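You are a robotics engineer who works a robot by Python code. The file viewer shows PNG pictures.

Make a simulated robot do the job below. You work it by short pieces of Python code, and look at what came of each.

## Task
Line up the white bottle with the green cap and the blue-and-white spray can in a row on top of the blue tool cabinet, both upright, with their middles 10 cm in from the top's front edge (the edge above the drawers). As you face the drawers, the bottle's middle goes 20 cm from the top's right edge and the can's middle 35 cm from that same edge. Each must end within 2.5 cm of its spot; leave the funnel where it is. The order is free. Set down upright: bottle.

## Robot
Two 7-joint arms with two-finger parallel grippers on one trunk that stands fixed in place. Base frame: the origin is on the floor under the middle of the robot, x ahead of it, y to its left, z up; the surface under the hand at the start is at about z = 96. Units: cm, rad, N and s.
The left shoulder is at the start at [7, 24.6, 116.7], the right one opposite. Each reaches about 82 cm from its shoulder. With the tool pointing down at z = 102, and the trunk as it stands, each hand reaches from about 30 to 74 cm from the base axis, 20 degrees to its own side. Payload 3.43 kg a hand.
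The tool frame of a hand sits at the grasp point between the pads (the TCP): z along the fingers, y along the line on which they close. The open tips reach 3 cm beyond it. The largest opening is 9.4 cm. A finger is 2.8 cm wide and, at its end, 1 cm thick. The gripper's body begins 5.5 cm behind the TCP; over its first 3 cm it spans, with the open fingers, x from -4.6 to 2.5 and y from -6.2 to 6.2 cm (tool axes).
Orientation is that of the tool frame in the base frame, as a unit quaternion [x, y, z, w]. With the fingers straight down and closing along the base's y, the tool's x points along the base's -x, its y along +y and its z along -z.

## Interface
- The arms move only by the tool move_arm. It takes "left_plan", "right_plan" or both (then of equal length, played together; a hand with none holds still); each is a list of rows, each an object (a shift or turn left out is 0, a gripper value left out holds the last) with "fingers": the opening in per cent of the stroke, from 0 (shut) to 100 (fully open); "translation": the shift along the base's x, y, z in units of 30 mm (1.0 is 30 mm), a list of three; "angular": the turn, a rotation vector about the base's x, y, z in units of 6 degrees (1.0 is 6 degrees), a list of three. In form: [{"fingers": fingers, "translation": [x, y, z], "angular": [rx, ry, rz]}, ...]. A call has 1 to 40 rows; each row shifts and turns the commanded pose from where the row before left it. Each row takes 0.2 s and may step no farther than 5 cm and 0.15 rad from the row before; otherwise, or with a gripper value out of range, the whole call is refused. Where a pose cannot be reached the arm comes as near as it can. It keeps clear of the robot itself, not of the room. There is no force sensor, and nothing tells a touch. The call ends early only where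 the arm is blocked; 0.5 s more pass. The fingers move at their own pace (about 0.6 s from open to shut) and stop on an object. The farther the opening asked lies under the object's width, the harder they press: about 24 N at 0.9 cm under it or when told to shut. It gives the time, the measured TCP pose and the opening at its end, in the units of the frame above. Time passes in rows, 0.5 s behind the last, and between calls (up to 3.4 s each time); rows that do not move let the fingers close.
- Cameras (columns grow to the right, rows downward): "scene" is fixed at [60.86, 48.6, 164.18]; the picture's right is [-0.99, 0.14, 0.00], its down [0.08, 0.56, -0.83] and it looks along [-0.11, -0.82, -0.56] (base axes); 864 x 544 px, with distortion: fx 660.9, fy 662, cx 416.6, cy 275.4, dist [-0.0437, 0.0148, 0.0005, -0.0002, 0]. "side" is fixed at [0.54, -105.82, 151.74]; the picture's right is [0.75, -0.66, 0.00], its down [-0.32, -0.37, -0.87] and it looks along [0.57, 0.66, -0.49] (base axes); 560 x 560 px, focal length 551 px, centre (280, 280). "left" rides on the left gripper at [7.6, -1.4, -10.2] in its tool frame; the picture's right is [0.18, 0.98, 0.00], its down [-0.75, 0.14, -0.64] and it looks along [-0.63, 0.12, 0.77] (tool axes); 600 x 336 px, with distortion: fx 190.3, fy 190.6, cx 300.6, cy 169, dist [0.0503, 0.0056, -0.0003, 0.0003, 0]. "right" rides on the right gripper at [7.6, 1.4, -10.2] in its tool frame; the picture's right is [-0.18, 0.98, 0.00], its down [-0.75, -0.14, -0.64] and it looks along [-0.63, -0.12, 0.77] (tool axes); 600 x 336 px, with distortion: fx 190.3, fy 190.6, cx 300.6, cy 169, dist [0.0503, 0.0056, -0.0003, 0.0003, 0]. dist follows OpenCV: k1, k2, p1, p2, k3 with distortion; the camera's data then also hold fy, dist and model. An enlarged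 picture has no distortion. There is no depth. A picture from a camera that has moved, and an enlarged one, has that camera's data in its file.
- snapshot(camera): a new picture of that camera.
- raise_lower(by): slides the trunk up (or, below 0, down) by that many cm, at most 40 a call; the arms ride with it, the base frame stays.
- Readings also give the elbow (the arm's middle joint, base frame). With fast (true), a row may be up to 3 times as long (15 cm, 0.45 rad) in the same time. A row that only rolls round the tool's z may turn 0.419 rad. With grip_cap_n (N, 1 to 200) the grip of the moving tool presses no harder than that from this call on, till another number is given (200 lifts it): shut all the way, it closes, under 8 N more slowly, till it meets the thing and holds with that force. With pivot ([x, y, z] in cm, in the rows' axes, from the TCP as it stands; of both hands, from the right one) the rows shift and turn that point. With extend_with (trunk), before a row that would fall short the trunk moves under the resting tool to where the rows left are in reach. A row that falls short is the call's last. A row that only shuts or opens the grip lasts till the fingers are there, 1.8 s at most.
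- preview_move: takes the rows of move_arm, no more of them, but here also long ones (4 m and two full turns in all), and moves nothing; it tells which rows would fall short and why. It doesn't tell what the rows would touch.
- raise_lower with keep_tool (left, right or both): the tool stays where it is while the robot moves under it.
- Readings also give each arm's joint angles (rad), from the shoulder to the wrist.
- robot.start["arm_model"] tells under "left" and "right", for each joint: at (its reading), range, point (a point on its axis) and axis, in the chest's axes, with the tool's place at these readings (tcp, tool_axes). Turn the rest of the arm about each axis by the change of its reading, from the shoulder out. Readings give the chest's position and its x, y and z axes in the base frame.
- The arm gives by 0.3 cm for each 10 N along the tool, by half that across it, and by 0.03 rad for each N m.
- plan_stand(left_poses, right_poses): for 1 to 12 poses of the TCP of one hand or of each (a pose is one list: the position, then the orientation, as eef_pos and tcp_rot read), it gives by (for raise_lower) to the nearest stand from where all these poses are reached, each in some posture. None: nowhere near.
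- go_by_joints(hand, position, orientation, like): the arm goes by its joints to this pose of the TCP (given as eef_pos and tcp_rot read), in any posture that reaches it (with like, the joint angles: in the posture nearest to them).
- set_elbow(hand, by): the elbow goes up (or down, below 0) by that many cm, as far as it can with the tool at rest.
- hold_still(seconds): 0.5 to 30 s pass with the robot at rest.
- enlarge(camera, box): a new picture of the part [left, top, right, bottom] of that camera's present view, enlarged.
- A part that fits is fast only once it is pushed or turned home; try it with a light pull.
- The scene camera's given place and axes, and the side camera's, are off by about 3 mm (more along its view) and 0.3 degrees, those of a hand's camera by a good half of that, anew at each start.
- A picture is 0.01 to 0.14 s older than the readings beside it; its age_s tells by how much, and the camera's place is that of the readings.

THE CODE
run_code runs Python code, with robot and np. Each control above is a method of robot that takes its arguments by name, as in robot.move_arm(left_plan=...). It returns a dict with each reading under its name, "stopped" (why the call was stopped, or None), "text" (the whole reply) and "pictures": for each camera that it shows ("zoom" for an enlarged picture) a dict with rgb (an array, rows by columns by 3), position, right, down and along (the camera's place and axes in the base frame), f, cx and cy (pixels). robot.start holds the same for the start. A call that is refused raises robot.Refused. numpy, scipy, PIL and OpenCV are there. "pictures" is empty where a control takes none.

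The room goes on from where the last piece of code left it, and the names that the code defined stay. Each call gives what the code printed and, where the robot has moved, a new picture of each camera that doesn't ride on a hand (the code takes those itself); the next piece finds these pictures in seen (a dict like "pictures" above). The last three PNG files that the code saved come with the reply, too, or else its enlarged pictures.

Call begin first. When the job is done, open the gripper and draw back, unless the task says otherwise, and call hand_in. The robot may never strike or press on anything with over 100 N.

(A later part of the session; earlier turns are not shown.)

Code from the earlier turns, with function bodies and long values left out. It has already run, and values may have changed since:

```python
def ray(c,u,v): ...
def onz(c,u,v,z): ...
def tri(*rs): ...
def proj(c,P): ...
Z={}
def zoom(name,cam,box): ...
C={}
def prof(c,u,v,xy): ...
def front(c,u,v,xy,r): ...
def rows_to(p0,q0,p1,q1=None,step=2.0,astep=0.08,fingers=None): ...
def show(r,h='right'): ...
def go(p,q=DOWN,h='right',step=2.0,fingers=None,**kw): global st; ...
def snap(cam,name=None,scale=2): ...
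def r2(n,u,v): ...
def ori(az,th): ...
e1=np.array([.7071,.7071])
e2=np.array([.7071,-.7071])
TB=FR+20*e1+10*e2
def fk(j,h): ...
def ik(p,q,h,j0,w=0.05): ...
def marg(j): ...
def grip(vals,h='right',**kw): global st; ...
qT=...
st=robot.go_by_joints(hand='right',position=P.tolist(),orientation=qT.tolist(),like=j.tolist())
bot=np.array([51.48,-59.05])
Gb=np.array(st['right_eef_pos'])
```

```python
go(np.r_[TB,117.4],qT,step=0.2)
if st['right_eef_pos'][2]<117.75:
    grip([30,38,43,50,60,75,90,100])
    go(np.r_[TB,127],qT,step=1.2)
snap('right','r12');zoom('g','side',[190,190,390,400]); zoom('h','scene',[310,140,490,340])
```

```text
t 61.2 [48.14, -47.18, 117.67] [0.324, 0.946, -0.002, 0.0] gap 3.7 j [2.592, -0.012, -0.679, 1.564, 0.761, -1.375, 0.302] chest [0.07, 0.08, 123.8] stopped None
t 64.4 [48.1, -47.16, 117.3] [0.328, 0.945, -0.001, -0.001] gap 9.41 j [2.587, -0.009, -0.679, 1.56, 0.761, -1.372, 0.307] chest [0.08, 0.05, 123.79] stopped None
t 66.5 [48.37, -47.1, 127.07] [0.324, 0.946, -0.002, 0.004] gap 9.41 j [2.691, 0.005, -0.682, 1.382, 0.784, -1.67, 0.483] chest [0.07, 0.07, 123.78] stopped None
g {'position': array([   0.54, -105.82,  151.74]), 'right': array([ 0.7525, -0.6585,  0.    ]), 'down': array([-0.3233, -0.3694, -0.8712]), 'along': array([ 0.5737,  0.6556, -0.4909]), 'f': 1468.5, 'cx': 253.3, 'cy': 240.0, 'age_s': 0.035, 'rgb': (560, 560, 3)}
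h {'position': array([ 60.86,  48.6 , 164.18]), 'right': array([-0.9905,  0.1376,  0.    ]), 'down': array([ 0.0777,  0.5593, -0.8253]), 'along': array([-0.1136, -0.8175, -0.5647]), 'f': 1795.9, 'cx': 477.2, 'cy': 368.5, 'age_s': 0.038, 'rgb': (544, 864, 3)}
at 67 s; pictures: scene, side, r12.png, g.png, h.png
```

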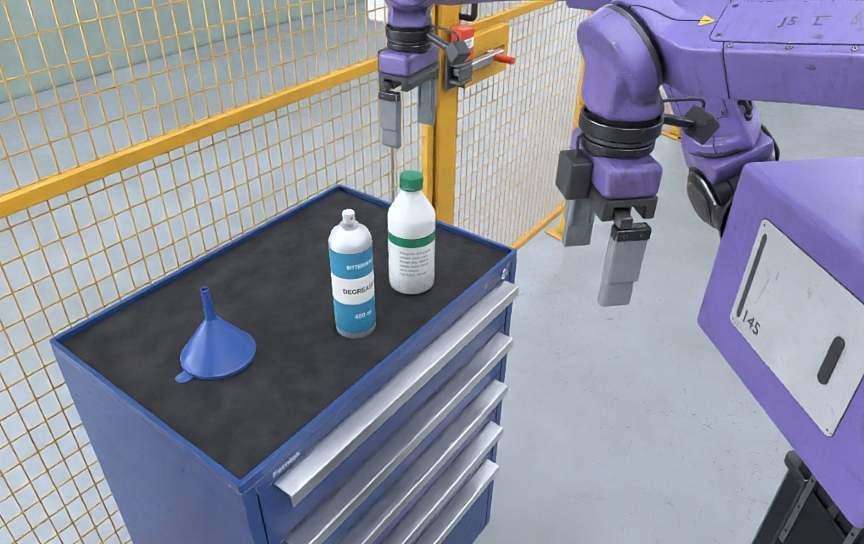

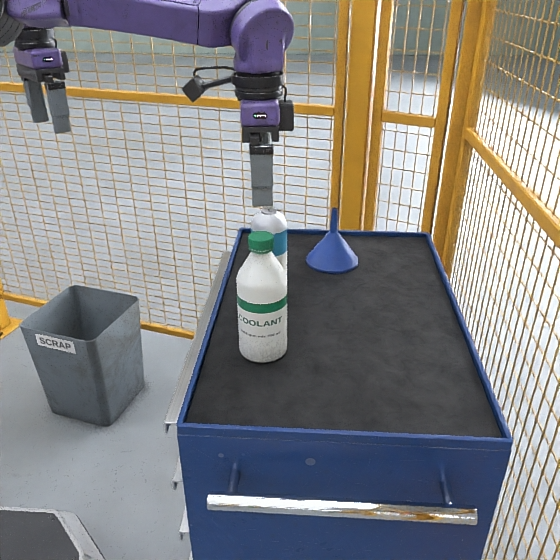

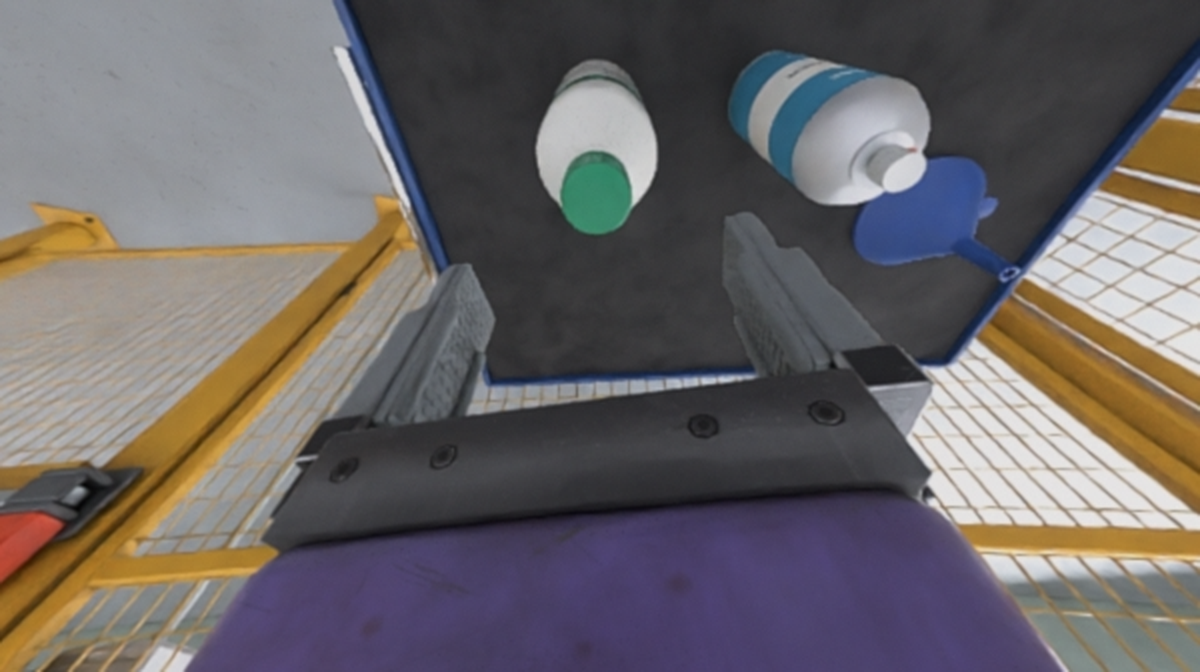

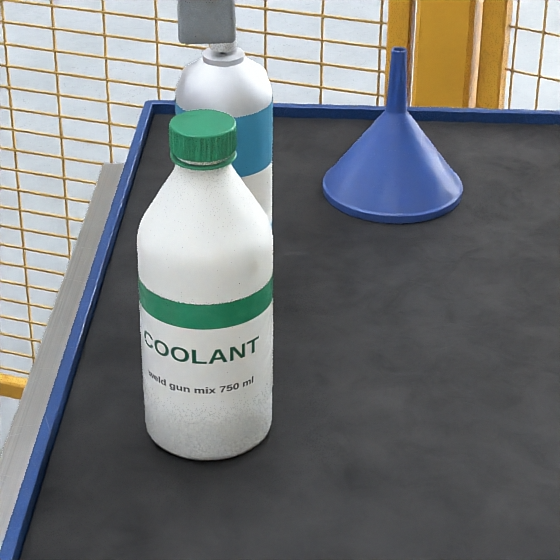

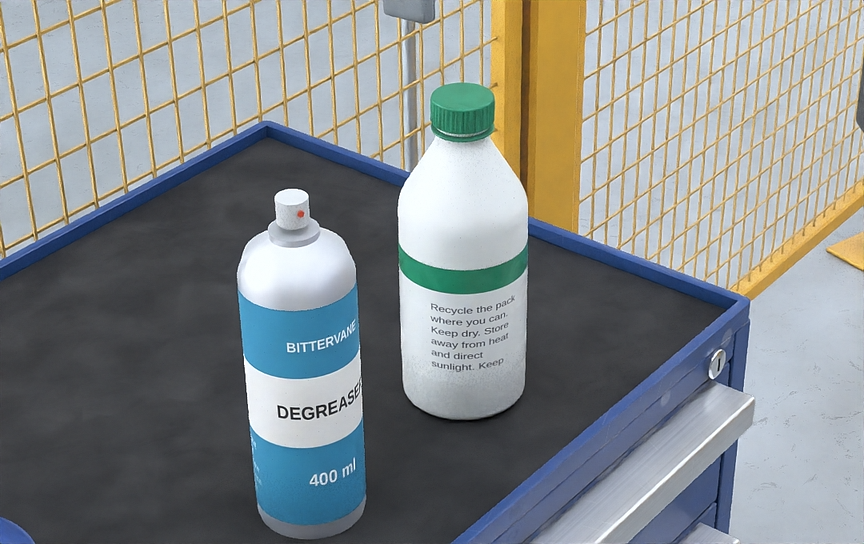

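```python
go([40,-43,133],qT,step=2)
st=robot.hold_still(seconds=3)
zoom('g','side',[190,190,390,400]); zoom('h','scene',[310,140,490,340]); zoom('i','scene',[30,270,330,520])
for n,r_ in [('bottle',(ray(Z['g'],202,123),ray(Z['h'],462.5,96))),('can',(ray(Z['g'],222,26),ray(Z['h'],291,197))),('funnel',(ray(Z['g'],398,49),ray(Z['i'],490,40)))]:
    x,e=tri(*r_);print(n,x.round(2),e,'from right',round((x-C['FR'])[:2]@e1,2),'from front',round((x-C['FR'])[:2]@e2,2))
print(C['fun'])
```

```text
t 68.3 [39.9, -42.91, 133.08] [0.328, 0.945, 0.002, -0.002] gap 9.41 j [2.962, -0.185, -0.724, 1.63, 0.831, -1.82, 0.517] chest [-0.02, 0.09, 123.61] stopped None
g {'position': array([   0.54, -105.82,  151.74]), 'right': array([ 0.7525, -0.6585,  0.    ]), 'down': array([-0.3233, -0.3694, -0.8712]), 'along': array([ 0.5737,  0.6556, -0.4909]), 'f': 1468.5, 'cx': 253.3, 'cy': 240.0, 'age_s': 0.047, 'rgb': (560, 560, 3)}
h {'position': array([ 60.86,  48.6 , 164.18]), 'right': array([-0.9905,  0.1376,  0.    ]), 'down': array([ 0.0777,  0.5593, -0.8253]), 'along': array([-0.1136, -0.8175, -0.5647]), 'f': 1795.9, 'cx': 477.2, 'cy': 368.5, 'age_s': 0.018, 'rgb': (544, 864, 3)}
i {'position': array([ 60.86,  48.6 , 164.18]), 'right': array([-0.9905,  0.1376,  0.    ]), 'down': array([ 0.0777,  0.5593, -0.8253]), 'along': array([-0.1136, -0.8175, -0.5647]), 'f': 1415.8, 'cx': 946.1, 'cy': 11.9, 'age_s': 0.018, 'rgb': (544, 864, 3)}
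bottle [ 48.08 -47.57 117.17] [0.35, 0.35] from right 19.49 from front 10.14
can [ 58.79 -36.62 117.09] [0.4, 0.4] from right 34.8 from front 9.98
funnel [ 80.31 -32.34 108.52] [0.42, 0.42] from right 53.05 from front 22.17
[ 80.33366675 -32.33754698 108.55435955]
at 71 s; pictures: scene, side, g.png, h.png, i.png
```

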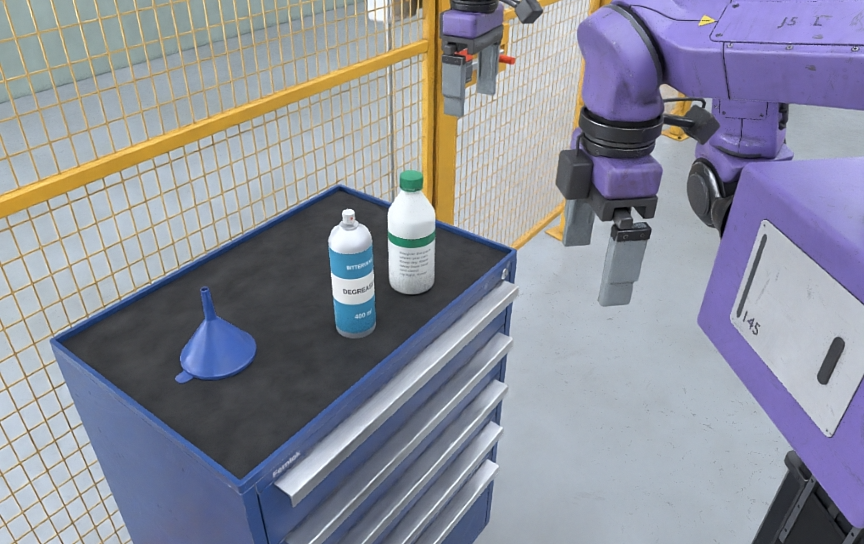

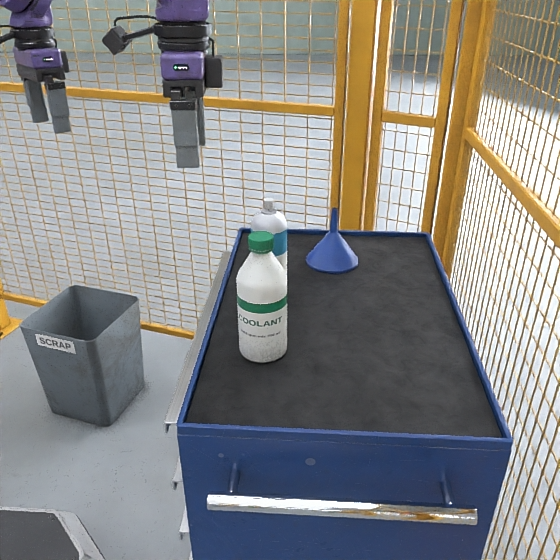

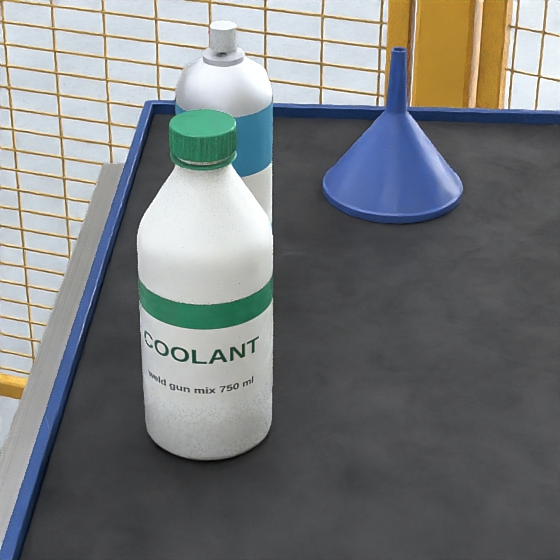

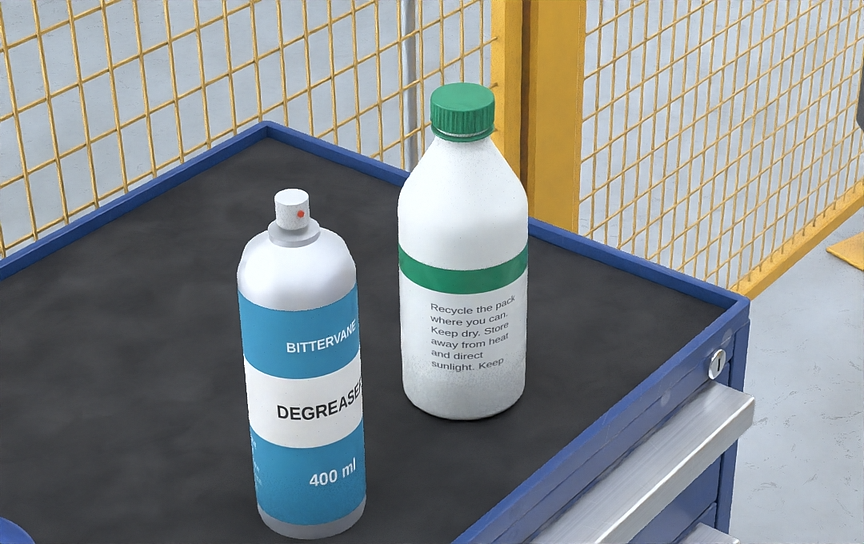

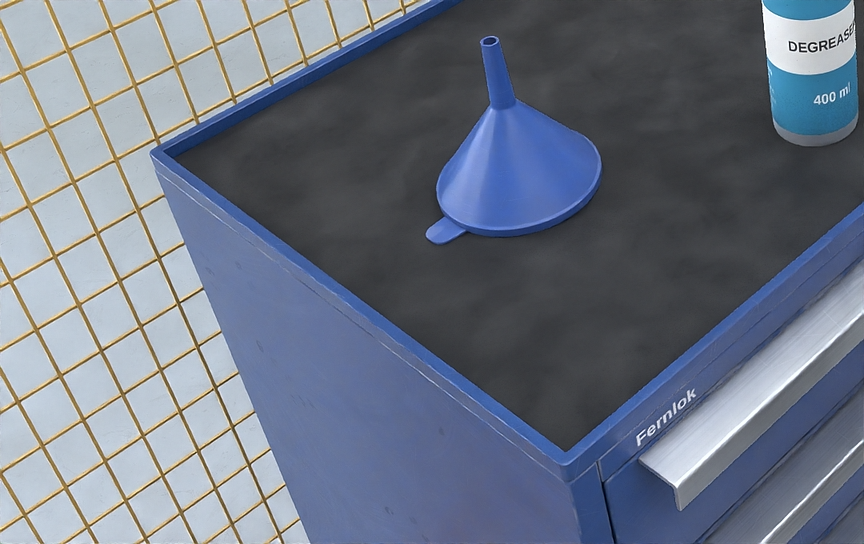

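Request:
hand_in()

```text
Handed in.
```

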